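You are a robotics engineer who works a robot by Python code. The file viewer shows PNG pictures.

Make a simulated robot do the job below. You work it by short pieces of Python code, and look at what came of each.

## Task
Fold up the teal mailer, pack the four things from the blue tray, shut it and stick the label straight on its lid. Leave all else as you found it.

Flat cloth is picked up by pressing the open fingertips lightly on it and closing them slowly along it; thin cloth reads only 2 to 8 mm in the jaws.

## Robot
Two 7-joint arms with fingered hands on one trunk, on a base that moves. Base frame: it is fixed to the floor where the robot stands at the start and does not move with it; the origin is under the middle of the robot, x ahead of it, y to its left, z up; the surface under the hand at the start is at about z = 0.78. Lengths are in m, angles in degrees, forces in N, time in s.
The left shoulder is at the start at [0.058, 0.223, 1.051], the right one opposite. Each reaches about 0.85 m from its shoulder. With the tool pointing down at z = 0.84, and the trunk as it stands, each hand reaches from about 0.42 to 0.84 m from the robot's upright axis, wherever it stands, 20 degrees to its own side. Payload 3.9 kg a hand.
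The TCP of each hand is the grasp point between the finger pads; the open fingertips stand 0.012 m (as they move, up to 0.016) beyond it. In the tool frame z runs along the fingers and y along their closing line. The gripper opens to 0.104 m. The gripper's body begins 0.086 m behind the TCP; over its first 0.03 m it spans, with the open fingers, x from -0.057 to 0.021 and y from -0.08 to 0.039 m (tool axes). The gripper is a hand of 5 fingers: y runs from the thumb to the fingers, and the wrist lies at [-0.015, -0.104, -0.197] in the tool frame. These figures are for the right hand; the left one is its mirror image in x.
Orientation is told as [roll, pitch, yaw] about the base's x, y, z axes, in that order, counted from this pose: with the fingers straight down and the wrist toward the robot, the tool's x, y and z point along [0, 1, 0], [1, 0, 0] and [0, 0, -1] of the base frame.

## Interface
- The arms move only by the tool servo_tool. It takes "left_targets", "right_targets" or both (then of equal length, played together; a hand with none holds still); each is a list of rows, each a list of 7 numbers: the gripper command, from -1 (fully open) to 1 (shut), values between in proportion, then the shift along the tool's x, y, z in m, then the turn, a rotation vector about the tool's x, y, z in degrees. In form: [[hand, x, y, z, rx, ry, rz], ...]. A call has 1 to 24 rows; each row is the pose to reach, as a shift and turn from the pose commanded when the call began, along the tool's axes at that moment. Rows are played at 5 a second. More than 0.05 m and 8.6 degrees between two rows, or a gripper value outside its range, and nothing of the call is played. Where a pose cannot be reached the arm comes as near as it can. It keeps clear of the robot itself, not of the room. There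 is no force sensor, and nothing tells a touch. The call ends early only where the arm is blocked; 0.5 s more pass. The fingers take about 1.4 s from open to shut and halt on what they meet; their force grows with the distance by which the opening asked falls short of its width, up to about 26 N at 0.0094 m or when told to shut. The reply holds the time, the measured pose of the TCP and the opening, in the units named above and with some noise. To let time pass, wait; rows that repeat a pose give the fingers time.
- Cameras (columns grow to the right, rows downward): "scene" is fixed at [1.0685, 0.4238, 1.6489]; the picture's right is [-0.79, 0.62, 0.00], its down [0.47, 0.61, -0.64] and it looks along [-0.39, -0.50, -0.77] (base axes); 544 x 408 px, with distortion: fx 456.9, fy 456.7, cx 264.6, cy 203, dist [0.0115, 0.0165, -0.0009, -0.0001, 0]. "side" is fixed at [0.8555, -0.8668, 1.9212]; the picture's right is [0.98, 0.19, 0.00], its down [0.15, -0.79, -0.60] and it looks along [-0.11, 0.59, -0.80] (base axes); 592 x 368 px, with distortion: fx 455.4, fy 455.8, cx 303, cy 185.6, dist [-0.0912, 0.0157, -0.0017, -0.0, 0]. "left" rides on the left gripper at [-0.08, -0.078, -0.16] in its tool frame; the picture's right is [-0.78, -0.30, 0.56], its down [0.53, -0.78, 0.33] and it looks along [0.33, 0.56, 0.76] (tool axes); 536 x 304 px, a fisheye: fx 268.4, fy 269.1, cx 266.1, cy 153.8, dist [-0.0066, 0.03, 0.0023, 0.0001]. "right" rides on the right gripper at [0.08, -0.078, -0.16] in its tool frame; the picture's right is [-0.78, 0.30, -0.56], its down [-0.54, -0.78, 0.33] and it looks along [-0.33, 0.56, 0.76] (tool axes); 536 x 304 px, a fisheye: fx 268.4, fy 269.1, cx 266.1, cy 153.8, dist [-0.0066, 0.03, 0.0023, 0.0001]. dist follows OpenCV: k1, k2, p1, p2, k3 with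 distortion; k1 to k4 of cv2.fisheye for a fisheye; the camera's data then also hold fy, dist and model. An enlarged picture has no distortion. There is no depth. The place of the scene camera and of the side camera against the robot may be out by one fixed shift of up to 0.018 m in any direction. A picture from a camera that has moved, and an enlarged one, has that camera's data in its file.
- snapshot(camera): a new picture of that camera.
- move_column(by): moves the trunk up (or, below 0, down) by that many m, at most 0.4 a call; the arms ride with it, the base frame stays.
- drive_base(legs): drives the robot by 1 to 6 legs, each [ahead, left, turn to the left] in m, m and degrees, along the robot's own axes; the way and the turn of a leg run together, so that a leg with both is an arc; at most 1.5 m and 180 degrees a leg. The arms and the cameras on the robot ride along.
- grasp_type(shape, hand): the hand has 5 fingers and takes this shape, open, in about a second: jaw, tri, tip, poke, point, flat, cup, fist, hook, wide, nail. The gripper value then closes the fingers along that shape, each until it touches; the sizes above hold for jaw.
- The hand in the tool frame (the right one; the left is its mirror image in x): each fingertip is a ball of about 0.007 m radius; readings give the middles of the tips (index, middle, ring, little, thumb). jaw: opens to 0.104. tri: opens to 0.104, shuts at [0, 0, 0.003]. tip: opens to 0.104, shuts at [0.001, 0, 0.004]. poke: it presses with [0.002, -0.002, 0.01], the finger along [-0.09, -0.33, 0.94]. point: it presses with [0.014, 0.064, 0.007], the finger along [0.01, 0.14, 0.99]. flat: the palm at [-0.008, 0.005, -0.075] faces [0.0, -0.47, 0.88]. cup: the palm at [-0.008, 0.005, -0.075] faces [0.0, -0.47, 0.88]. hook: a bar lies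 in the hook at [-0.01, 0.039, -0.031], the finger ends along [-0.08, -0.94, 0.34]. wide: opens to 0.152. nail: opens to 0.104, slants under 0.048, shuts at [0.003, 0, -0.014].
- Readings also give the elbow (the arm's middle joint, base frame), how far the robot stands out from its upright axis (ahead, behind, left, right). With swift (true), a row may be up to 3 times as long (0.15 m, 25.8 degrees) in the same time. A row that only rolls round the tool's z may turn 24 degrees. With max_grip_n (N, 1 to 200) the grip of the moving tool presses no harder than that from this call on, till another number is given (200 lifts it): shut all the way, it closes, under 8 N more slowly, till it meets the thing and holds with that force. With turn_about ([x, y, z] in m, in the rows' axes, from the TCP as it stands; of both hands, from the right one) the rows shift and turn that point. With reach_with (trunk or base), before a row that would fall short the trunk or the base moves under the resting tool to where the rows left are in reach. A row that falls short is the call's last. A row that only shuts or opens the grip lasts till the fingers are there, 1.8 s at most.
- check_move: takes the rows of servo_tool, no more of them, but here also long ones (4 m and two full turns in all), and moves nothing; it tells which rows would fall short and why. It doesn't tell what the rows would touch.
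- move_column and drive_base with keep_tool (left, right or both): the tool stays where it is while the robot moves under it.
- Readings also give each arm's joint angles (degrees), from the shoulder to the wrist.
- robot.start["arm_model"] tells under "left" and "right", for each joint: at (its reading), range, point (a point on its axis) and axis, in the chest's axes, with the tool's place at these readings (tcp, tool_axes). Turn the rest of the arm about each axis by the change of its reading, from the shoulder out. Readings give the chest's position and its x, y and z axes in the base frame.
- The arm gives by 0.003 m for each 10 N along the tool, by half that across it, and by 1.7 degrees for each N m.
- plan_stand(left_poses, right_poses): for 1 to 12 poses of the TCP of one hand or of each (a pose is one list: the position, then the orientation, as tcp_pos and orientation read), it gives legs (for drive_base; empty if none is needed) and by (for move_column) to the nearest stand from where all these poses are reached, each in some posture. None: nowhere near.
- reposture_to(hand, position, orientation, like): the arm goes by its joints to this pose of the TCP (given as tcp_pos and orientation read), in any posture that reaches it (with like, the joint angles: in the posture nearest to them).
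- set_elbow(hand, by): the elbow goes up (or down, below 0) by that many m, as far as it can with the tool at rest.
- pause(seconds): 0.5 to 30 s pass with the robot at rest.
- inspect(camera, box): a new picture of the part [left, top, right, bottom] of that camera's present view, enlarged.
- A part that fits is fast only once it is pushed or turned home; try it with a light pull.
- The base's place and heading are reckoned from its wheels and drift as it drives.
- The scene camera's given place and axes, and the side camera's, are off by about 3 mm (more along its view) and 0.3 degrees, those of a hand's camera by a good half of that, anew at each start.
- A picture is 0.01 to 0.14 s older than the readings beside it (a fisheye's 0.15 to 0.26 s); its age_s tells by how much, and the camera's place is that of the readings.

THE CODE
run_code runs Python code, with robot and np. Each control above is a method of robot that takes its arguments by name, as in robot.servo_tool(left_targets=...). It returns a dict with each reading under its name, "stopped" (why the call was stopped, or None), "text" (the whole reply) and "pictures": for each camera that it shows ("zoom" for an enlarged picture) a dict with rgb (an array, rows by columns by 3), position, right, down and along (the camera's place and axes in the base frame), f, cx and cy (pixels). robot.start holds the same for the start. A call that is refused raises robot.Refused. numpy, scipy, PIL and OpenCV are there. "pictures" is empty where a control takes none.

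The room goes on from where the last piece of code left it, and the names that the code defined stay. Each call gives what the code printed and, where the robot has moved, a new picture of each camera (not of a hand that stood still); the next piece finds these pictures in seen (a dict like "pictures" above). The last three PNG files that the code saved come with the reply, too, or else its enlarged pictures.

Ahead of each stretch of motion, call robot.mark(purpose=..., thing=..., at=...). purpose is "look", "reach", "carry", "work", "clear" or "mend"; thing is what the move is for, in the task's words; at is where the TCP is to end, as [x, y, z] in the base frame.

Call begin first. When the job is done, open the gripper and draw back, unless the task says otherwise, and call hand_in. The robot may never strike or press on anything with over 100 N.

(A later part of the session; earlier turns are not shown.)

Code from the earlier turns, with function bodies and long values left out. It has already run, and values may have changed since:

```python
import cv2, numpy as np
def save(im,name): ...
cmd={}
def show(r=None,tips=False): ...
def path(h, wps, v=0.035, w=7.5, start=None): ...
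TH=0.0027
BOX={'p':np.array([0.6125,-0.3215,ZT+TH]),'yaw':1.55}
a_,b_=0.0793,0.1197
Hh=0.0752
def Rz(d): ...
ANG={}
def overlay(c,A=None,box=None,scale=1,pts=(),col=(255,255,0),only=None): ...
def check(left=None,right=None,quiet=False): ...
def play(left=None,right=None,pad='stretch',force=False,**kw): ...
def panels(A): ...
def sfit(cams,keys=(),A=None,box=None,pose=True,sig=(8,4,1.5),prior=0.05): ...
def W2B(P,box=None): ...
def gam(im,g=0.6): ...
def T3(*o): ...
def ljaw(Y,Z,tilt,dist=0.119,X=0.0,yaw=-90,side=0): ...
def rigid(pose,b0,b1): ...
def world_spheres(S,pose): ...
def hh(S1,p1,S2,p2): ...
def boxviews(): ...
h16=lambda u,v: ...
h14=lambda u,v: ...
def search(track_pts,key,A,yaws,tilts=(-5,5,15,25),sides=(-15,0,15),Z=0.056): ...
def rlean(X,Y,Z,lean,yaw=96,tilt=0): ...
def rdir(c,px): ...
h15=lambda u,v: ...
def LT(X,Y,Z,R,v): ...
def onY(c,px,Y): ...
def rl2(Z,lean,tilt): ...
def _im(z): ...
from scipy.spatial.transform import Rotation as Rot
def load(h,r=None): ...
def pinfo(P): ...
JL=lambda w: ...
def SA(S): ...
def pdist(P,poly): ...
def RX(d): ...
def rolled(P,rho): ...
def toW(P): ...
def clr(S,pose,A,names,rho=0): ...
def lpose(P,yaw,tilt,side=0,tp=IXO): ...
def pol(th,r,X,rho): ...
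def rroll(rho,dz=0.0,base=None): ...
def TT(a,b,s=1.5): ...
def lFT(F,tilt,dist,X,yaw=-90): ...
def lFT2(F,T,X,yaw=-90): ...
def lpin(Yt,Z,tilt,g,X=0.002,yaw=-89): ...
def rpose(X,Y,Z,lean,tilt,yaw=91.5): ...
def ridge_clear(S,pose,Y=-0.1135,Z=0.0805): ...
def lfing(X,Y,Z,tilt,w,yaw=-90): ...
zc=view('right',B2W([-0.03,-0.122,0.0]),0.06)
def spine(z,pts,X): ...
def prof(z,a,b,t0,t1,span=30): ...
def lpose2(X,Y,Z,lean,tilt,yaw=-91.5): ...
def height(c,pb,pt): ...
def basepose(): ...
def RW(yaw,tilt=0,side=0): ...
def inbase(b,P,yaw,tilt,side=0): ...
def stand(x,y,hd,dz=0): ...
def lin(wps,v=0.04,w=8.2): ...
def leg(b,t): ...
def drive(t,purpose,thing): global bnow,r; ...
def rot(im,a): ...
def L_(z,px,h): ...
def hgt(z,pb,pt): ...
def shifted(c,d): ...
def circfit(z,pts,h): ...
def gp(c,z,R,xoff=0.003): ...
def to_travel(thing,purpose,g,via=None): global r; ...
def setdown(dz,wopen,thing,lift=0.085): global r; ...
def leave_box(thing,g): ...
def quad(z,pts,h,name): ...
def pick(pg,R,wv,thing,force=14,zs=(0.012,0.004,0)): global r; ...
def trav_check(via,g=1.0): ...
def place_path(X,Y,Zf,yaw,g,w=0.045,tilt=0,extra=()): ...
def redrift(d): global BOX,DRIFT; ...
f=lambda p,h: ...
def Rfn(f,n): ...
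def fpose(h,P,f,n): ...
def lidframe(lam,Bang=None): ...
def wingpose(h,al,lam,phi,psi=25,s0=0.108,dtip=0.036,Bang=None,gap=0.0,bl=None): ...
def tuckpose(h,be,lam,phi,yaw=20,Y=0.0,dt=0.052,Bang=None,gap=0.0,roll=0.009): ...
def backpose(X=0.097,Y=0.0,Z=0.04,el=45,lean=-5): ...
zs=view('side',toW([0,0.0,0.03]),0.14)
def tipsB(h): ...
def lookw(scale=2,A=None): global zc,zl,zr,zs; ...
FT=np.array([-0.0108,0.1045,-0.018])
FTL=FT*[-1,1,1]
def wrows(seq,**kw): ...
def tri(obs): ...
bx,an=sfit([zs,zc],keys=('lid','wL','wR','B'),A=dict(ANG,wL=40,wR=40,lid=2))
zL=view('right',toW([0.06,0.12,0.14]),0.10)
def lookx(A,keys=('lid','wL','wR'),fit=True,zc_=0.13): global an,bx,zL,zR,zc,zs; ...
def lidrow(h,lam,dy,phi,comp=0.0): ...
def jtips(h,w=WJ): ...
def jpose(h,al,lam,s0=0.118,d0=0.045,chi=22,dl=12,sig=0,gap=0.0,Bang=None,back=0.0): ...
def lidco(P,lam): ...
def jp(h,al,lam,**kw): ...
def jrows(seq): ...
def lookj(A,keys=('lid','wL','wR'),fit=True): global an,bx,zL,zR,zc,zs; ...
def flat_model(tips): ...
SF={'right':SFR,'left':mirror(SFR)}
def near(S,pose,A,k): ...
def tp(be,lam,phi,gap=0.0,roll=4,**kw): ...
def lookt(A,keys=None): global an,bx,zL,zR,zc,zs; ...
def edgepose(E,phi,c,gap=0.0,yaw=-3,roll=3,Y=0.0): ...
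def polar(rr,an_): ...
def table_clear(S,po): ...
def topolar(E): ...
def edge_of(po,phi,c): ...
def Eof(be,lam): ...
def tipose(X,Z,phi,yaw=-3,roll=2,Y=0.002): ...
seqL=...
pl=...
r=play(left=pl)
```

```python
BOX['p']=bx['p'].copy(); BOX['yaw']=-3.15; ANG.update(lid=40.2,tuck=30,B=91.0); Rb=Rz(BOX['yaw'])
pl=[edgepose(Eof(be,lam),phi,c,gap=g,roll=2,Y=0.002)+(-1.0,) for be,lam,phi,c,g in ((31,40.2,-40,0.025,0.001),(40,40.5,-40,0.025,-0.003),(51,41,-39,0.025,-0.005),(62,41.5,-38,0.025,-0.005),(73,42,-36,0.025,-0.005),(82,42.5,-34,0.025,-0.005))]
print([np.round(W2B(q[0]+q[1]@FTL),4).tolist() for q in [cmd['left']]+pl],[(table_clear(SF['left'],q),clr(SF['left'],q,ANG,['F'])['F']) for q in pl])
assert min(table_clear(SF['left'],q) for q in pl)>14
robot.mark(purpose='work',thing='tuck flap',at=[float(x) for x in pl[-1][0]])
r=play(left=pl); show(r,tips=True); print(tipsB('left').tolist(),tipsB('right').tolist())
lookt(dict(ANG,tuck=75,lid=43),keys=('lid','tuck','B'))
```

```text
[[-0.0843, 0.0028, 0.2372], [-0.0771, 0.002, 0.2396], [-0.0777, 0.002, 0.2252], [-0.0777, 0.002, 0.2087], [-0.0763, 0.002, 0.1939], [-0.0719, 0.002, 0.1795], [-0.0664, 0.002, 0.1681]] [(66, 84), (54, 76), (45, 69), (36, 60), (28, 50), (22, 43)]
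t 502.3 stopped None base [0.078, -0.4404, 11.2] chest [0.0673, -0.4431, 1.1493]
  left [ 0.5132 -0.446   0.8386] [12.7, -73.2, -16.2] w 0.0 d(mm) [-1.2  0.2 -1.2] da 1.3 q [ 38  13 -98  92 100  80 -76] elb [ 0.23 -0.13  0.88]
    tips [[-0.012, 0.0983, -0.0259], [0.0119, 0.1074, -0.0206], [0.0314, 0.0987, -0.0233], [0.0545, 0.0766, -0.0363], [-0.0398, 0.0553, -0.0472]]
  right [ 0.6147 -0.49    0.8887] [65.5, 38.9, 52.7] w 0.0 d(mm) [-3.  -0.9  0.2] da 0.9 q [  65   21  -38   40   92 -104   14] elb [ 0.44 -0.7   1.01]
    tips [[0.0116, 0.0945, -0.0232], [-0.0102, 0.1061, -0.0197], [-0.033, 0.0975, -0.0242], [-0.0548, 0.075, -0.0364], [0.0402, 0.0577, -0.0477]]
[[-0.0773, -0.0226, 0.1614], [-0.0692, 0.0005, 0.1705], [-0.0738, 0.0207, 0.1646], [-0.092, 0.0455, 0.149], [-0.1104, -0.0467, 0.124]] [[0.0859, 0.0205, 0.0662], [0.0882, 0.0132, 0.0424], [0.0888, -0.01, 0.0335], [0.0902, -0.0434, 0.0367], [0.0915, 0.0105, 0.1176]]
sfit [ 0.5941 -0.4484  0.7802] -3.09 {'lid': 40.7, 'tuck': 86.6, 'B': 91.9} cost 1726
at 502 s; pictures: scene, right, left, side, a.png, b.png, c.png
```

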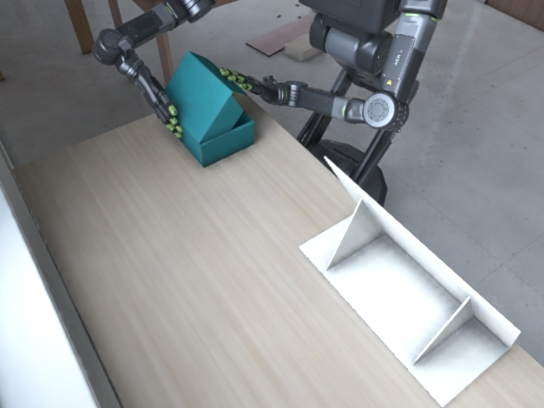

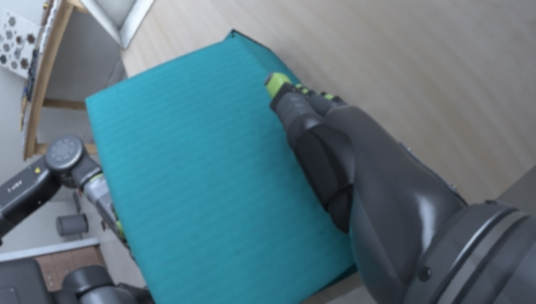

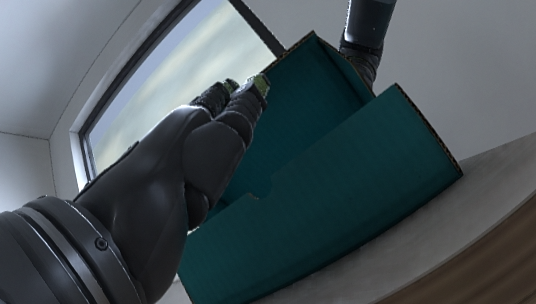

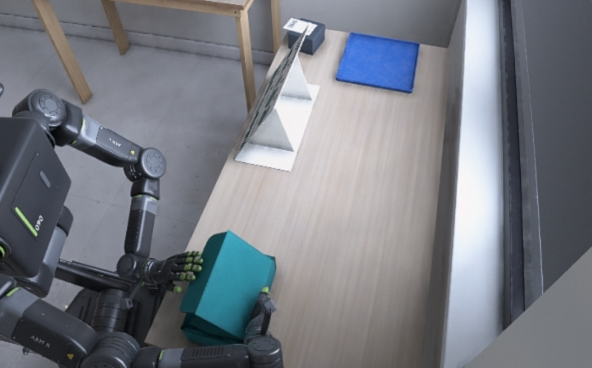

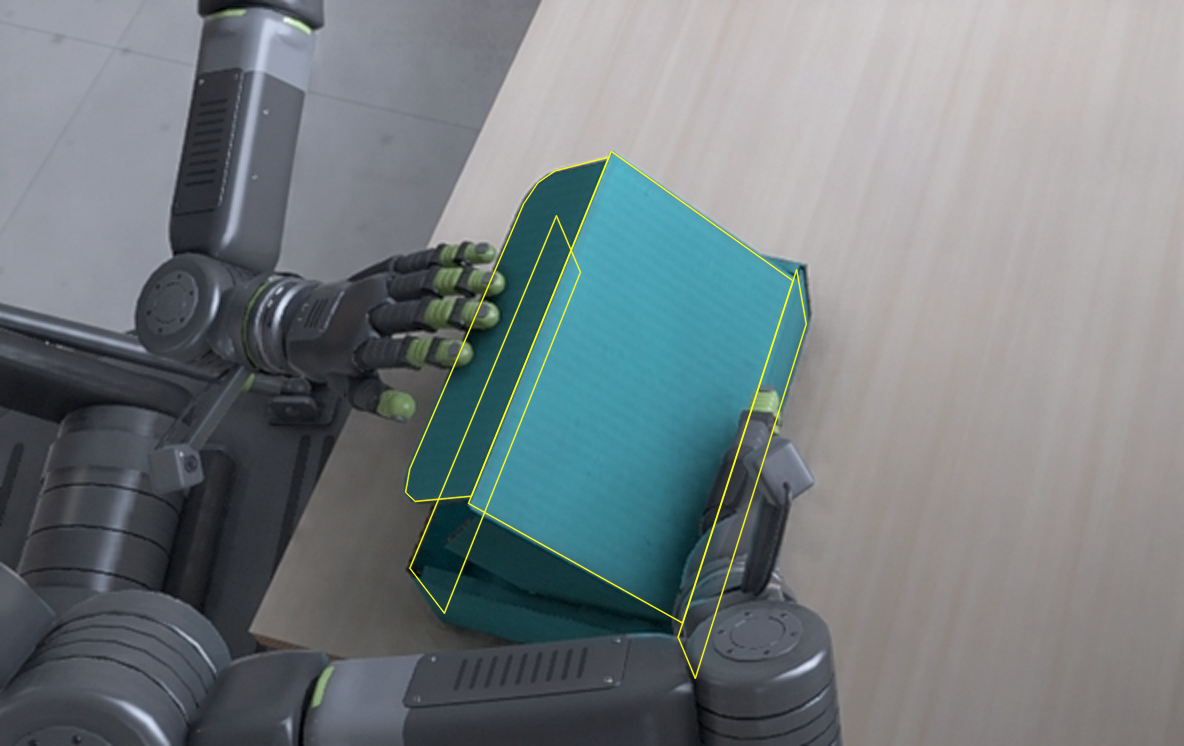

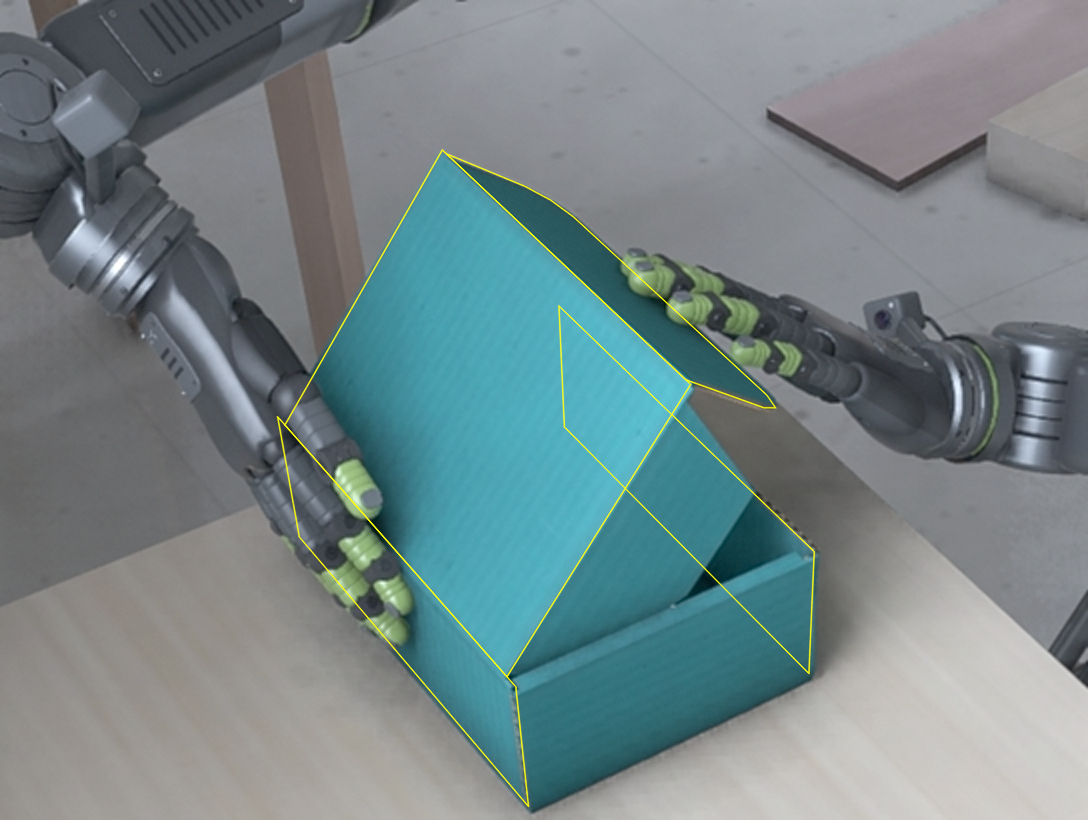

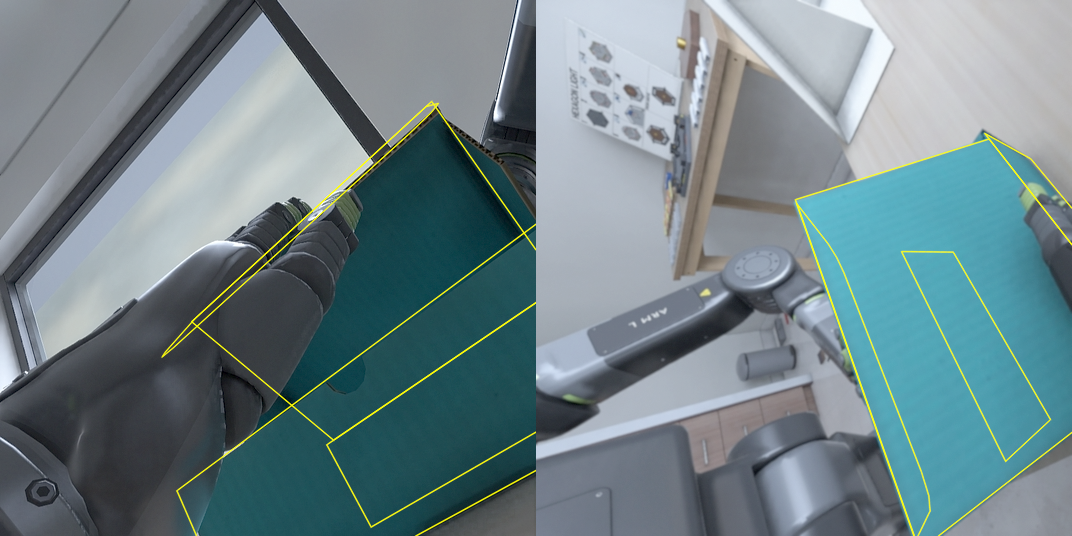

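```python
BOX['p']=bx['p'].copy(); BOX['yaw']=-3.1; ANG.update(lid=41,tuck=86.6,B=91.6); Rb=Rz(BOX['yaw'])
pl=[tp(be,lam,phi,gap=g,dt=0.047,yaw=-3,roll=2,Y=0.002)+(-1.0,) for be,lam,phi,g in ((92,41.3,-27,-0.004),(98,41.7,-19,-0.004),(104,42.3,-11,-0.004),(109,43.5,-3,-0.004),(113,45.5,4,-0.004))]
print([np.round(W2B(q[0]+q[1]@FTL),4).tolist() for q in [cmd['left']]+pl],[(table_clear(SF['left'],q),clr(SF['left'],q,ANG,['F'])['F']) for q in pl])
robot.mark(purpose='work',thing='tuck flap',at=[float(x) for x in pl[-1][0]])
r=play(left=pl); show(r,tips=True); print(tipsB('left').tolist(),tipsB('right').tolist())
lookt(dict(ANG,tuck=110,lid=46),keys=('lid','tuck','B'))
```

```text
[[-0.0675, 0.0023, 0.1681], [-0.0631, 0.002, 0.1638], [-0.0592, 0.002, 0.1611], [-0.0556, 0.002, 0.1586], [-0.0534, 0.002, 0.1558], [-0.0531, 0.002, 0.1518]] [(39, 47), (62, 51), (85, 55), (106, 59), (121, 59)]
t 503.8 stopped None base [0.078, -0.4404, 11.2] chest [0.0684, -0.4433, 1.1483]
  left [ 0.4649 -0.446   0.8544] [2.4, -35.7, -6.9] w 0.0 d(mm) [-1.4 -2.1  0.9] da 0.8 q [  38   14  -85  121  146   87 -111] elb [ 0.23 -0.12  0.88]
    tips [[-0.0107, 0.0943, -0.0211], [0.0124, 0.1083, -0.0231], [0.0322, 0.0964, -0.0248], [0.0545, 0.0766, -0.0363], [-0.0398, 0.0553, -0.0472]]
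  right [ 0.6136 -0.4901  0.888 ] [65.3, 38.9, 52.9] w 0.0 d(mm) [-4.1 -1.  -0.5] da 1.1 q [  65   21  -38   40   92 -104   14] elb [ 0.45 -0.7   1.01]
    tips [[0.0114, 0.0971, -0.0262], [-0.0114, 0.1079, -0.0213], [-0.0336, 0.0976, -0.0252], [-0.0548, 0.075, -0.0364], [0.0402, 0.0577, -0.0477]]
[[-0.0658, -0.0221, 0.1485], [-0.0543, -0.0001, 0.1593], [-0.0638, 0.0205, 0.1546], [-0.0853, 0.0442, 0.1534], [-0.1143, -0.0484, 0.1456]] [[0.0874, 0.0214, 0.0647], [0.0881, 0.0133, 0.0403], [0.0875, -0.0103, 0.0328], [0.0882, -0.0431, 0.0362], [0.089, 0.011, 0.117]]
sfit [ 0.5908 -0.448   0.7802] -6.62 {'lid': 43.1, 'tuck': 102.7, 'B': 87.4} cost 1748
at 504 s; pictures: scene, left, side, a.png, b.png, c.png
```

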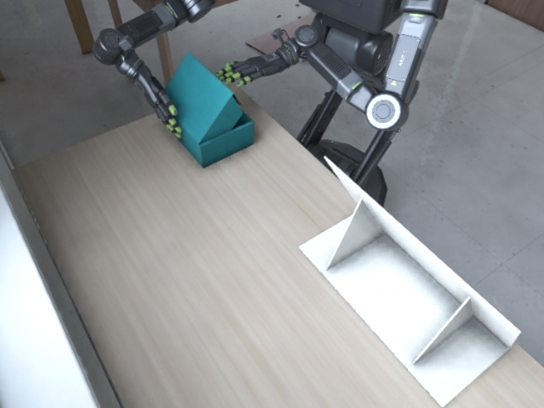

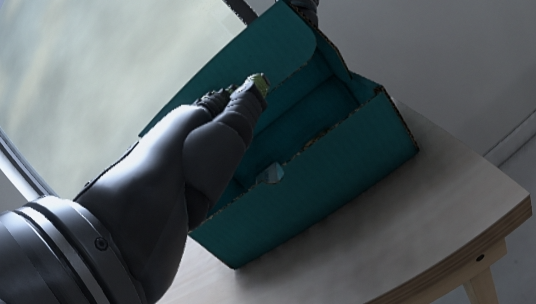

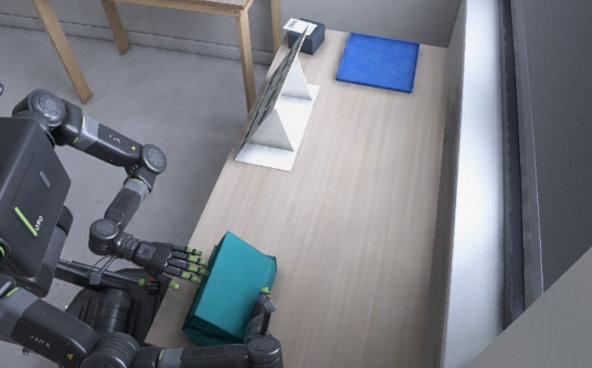

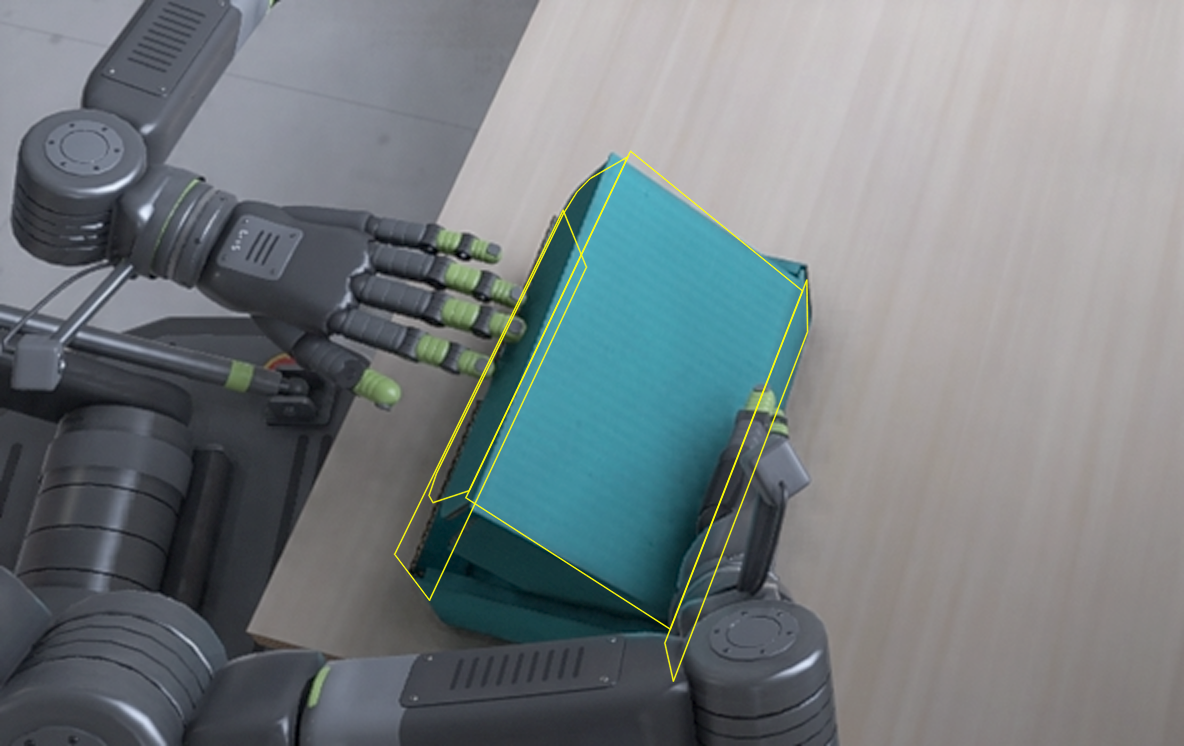

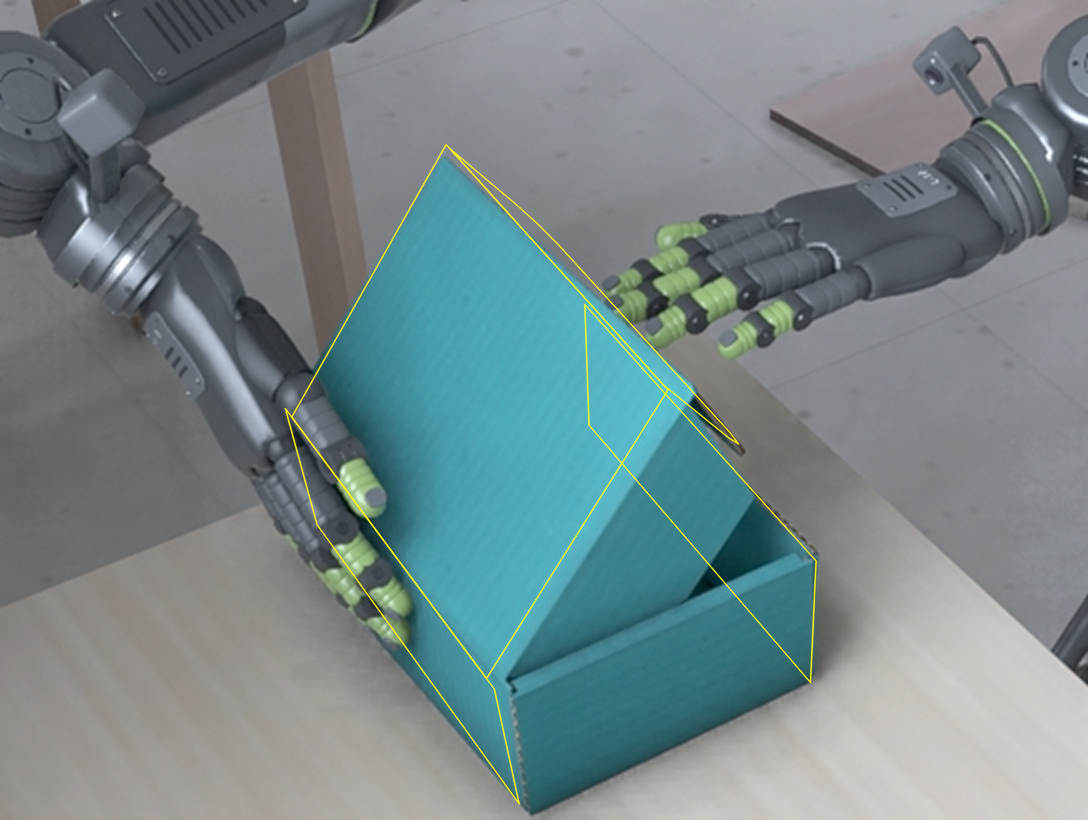

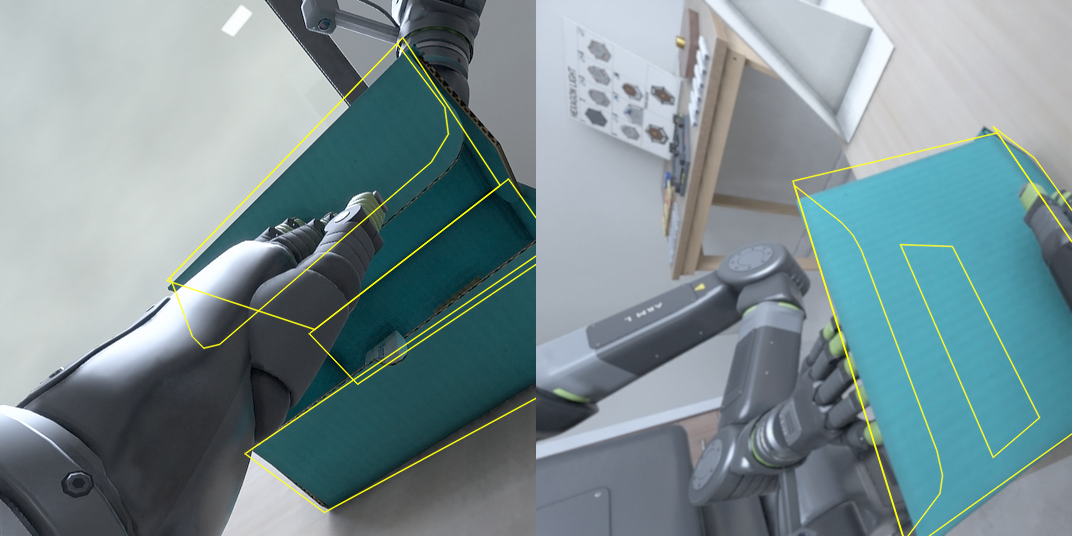

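```python
def refit(A,box,keys=('lid','tuck','B'),sig=(3,1.5),cams=None,pose=True):
    global bx,an
    bx,an=sfit(cams or [zs,zc,zL],keys=keys,A=A,box=box,sig=sig,pose=pose)
    on=('lid','tuck','F','B')
    save(gam(overlay(zs,A=an,box=bx,scale=2,only=on),0.75),'a.png'); save(gam(overlay(zc,A=an,box=bx,scale=2,only=on),0.75),'b.png')
    save(gam(overlay(zL,A=an,box=bx,only=on,scale=2),0.6),'c.png')
refit(dict(ANG,tuck=110,lid=42.5),dict(BOX,p=BOX['p']+[0.001,0,0]))
```

```text
sfit [ 0.5959 -0.4488  0.7802] -3.19 {'lid': 42.4, 'tuck': 108.3, 'B': 91.3} cost 3490
at 504 s; pictures: a.png, b.png, c.png
```

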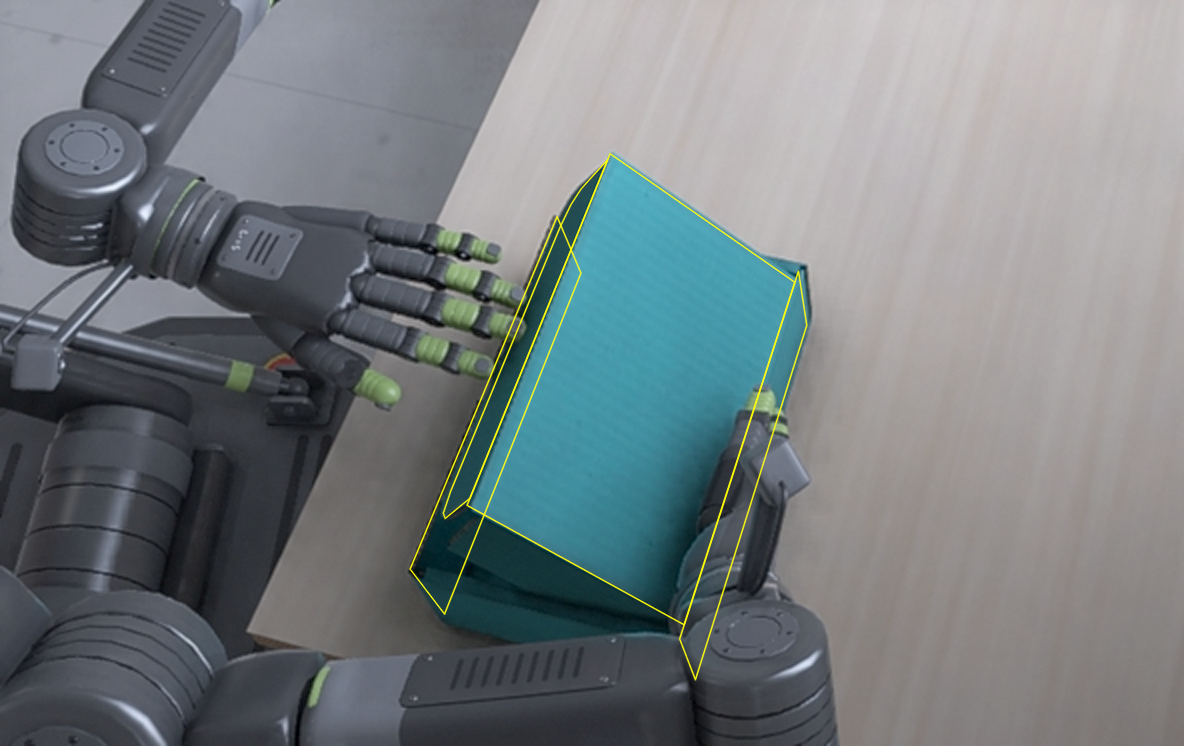

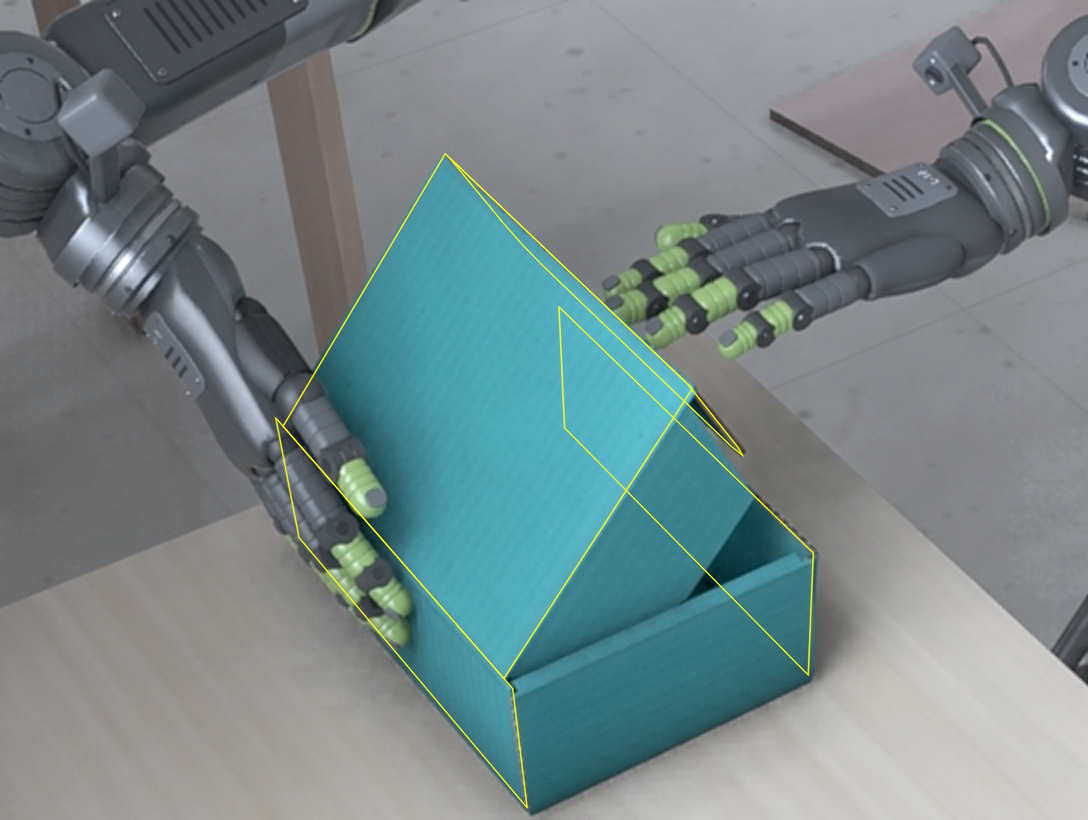

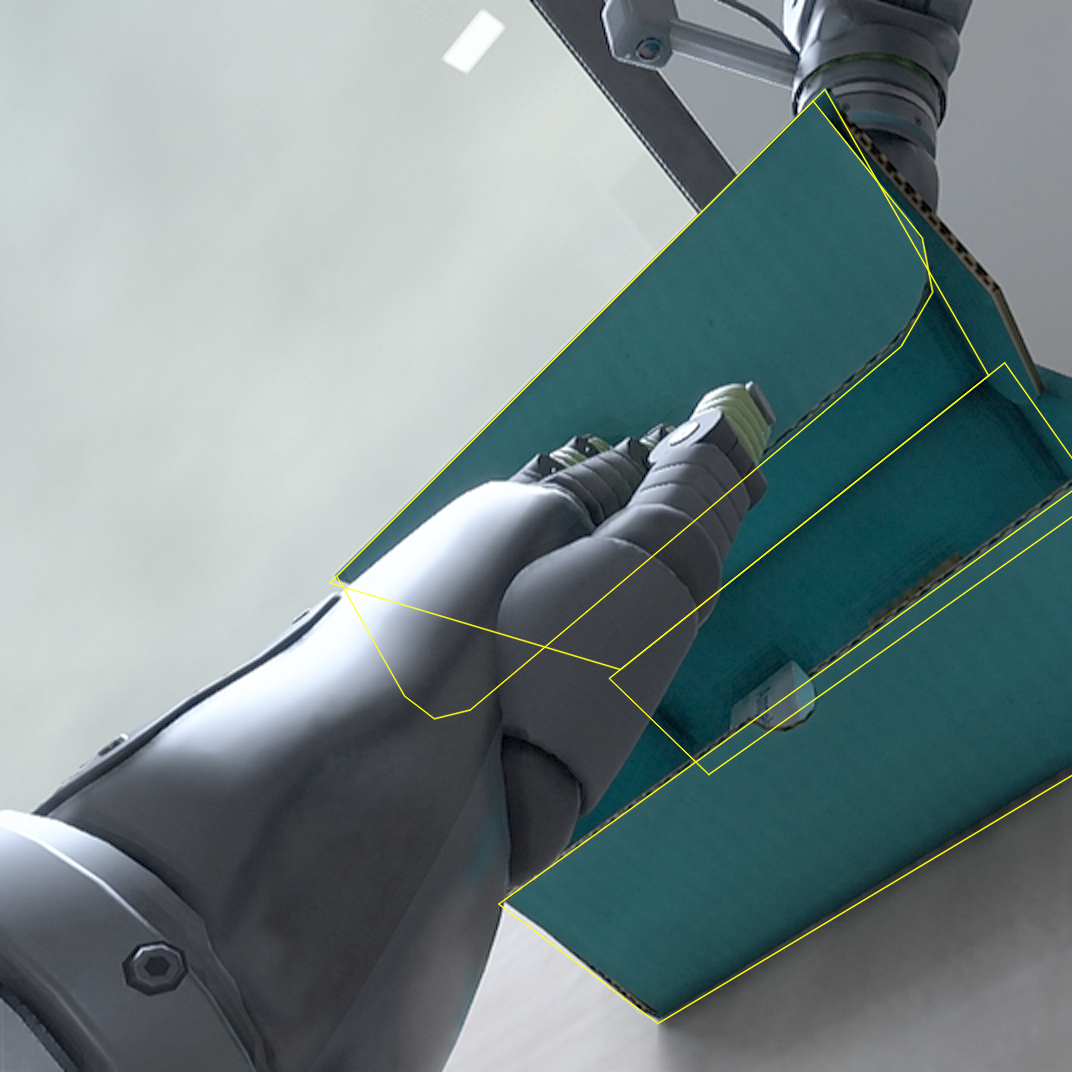

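```python
print(FT,FTL,a_,Hh,TH); print(tipsB('left')); print(tipsB('right'))
BOX=dict(bx); ANG=dict(an)
lookt(ANG,())
print({k:np.round(v,4) for k,v in panels(ANG).items() if k in('lid','tuck','F','wL')})
```

```text
[-0.0108  0.1045 -0.018 ] [ 0.0108  0.1045 -0.018 ] 0.0793 0.0752 0.0027
[[-0.0658 -0.0221  0.1485]
 [-0.0543 -0.0001  0.1593]
 [-0.0638  0.0205  0.1546]
 [-0.0853  0.0442  0.1534]
 [-0.1143 -0.0484  0.1456]]
[[ 0.0874  0.0214  0.0647]
 [ 0.0881  0.0133  0.0403]
 [ 0.0875 -0.0103  0.0328]
 [ 0.0882 -0.0431  0.0362]
 [ 0.089   0.011   0.117 ]]
sfit [ 0.5955 -0.4483  0.7802] -3.04 {} cost 1576
{'F': array([[-0.0793, -0.118 ,  0.0027],
       [-0.0841, -0.118 ,  0.0777],
       [-0.0841,  0.118 ,  0.0777],
       [-0.0793,  0.118 ,  0.0027]]), 'lid': array([[ 0.0776, -0.11  ,  0.0779],
       [-0.0295, -0.11  ,  0.1899],
       [-0.0295,  0.11  ,  0.1899],
       [ 0.0776,  0.11  ,  0.0779]]), 'tuck': array([[-0.0295, -0.106 ,  0.1899],
       [-0.0529, -0.106 ,  0.1458],
       [-0.059 , -0.1   ,  0.1343],
       [-0.0617, -0.086 ,  0.1293],
       [-0.0617,  0.086 ,  0.1293],
       [-0.059 ,  0.1   ,  0.1343],
       [-0.0529,  0.106 ,  0.1458],
       [-0.0295,  0.106 ,  0.1899]]), 'wL': array([[ 0.0762,  0.11  ,  0.0793],
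       [ 0.0562,  0.1104,  0.0699],
       [ 0.0322,  0.1107,  0.069 ],
       [-0.0157,  0.1112,  0.08  ],
       [-0.0558,  0.1112,  0.1219],
       [-0.0246,  0.11  ,  0.1849]])}
at 504 s; pictures: a.png, b.png, c.png
```

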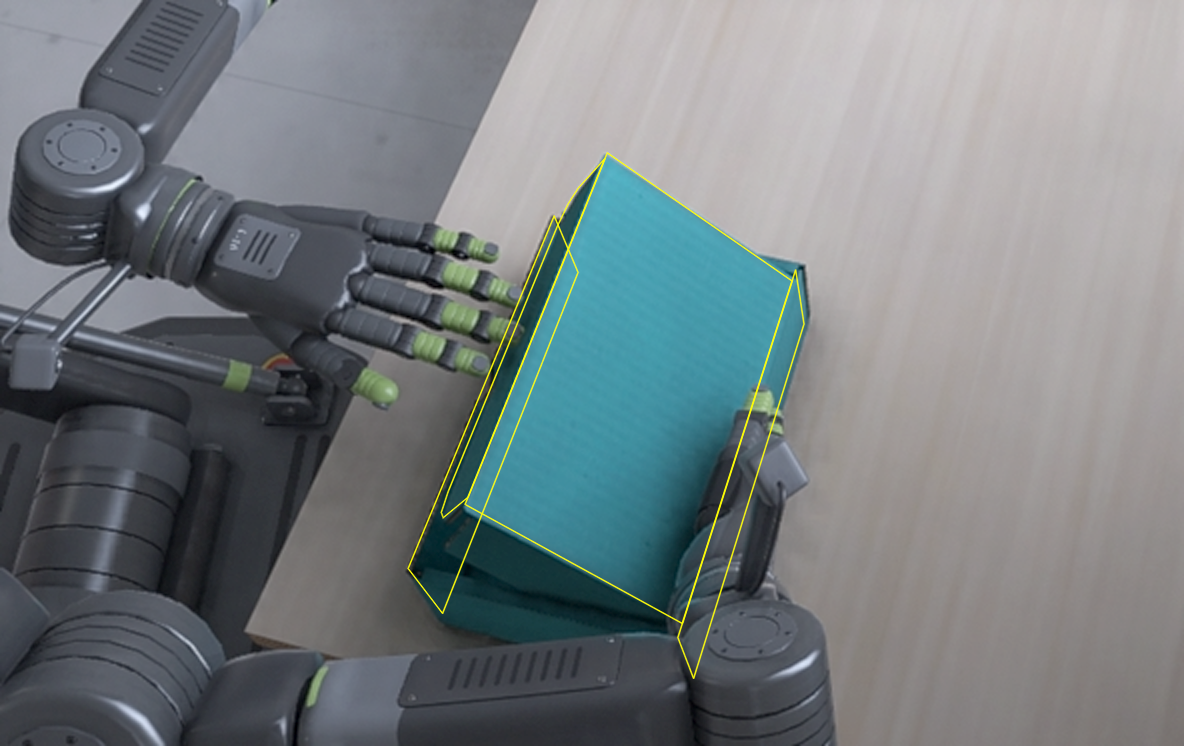

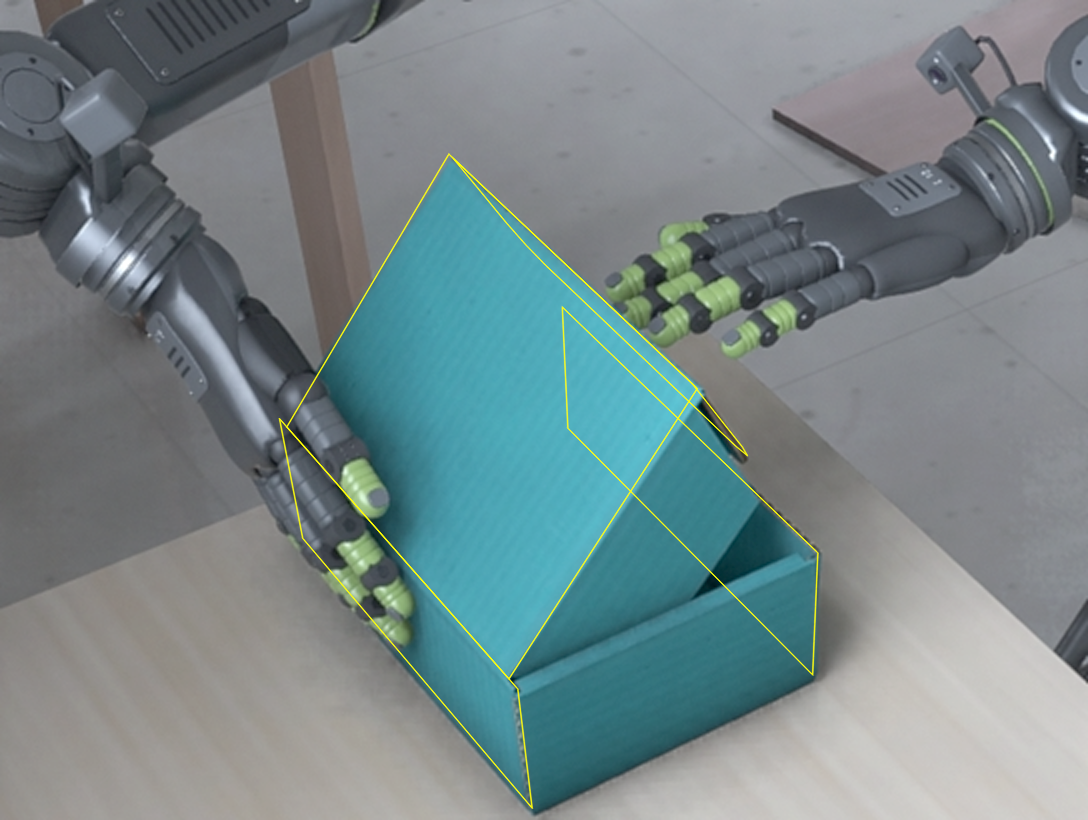

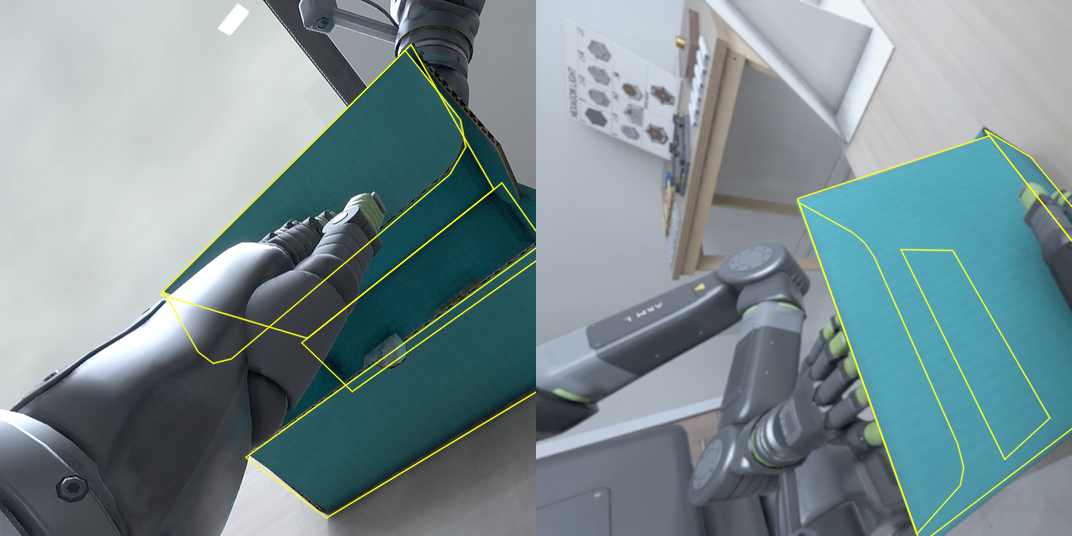

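```python
T0=W2B(cmd['left'][0]+cmd['left'][1]@FTL); print(T0,topolar(T0))
r0,a0=topolar(T0)
wps=[]
for k,(da,phi) in enumerate([(2.3,6),(4.6,8),(7,10)]):
    P=polar(r0,a0-da); wps.append(tipose(P[0],P[2],phi,Y=T0[1]))
    print(P.round(4),clr(SF['left'],wps[-1][:2],dict(ANG,lid=ANG['lid']+da),('F','lid','tuck')))
pl=path('left',wps)
robot.mark(purpose='work',thing='mailer lid',at=wps[-1][0].tolist())
play(left=pl); show()
lookt(dict(ANG,lid=ANG['lid']+5)); refit(dict(ANG,lid=ANG['lid']+5),BOX); print(tipsB('left'))
```

```text
[-0.0549  0.0022  0.1518] (0.1517, 29.2)
[-0.0577  0.      0.1465] {'F': 55, 'lid': 35, 'tuck': -5, 'tab': 119}
[-0.0603  0.      0.141 ] {'F': 51, 'lid': 35, 'tuck': -5, 'tab': 120}
[-0.0628  0.      0.1352] {'F': 47, 'lid': 35, 'tuck': -5, 'tab': 119}
t 505.2 stopped None base [0.078, -0.4404, 11.2] chest [0.0688, -0.4432, 1.1483]
  left [ 0.4488 -0.4447  0.8451] [1.8, -30.0, -6.4] w 0.0 d(mm) [-2.1 -1.8 -0. ] da 0.7 q [  37   13  -84  123  152   90 -113] elb [ 0.23 -0.13  0.88]
  right [ 0.6144 -0.4892  0.889 ] [65.2, 38.9, 52.7] w 0.096 d(mm) [-3.3 -0.1  0.5] da 1.1 q [  65   21  -38   40   92 -104   14] elb [ 0.45 -0.7   1.01]
sfit [ 0.5962 -0.4487  0.7802] -2.77 {'lid': 50.7, 'tuck': 107.4, 'B': 90.5} cost 3355
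[[-0.0755 -0.0219  0.1367]
 [-0.0646 -0.0007  0.1422]
 [-0.0744  0.0215  0.1384]
 [-0.096   0.0451  0.1393]
 [-0.1252 -0.0476  0.1346]]
at 505 s; pictures: scene, right, left, side, a.png, b.png, c.png
```

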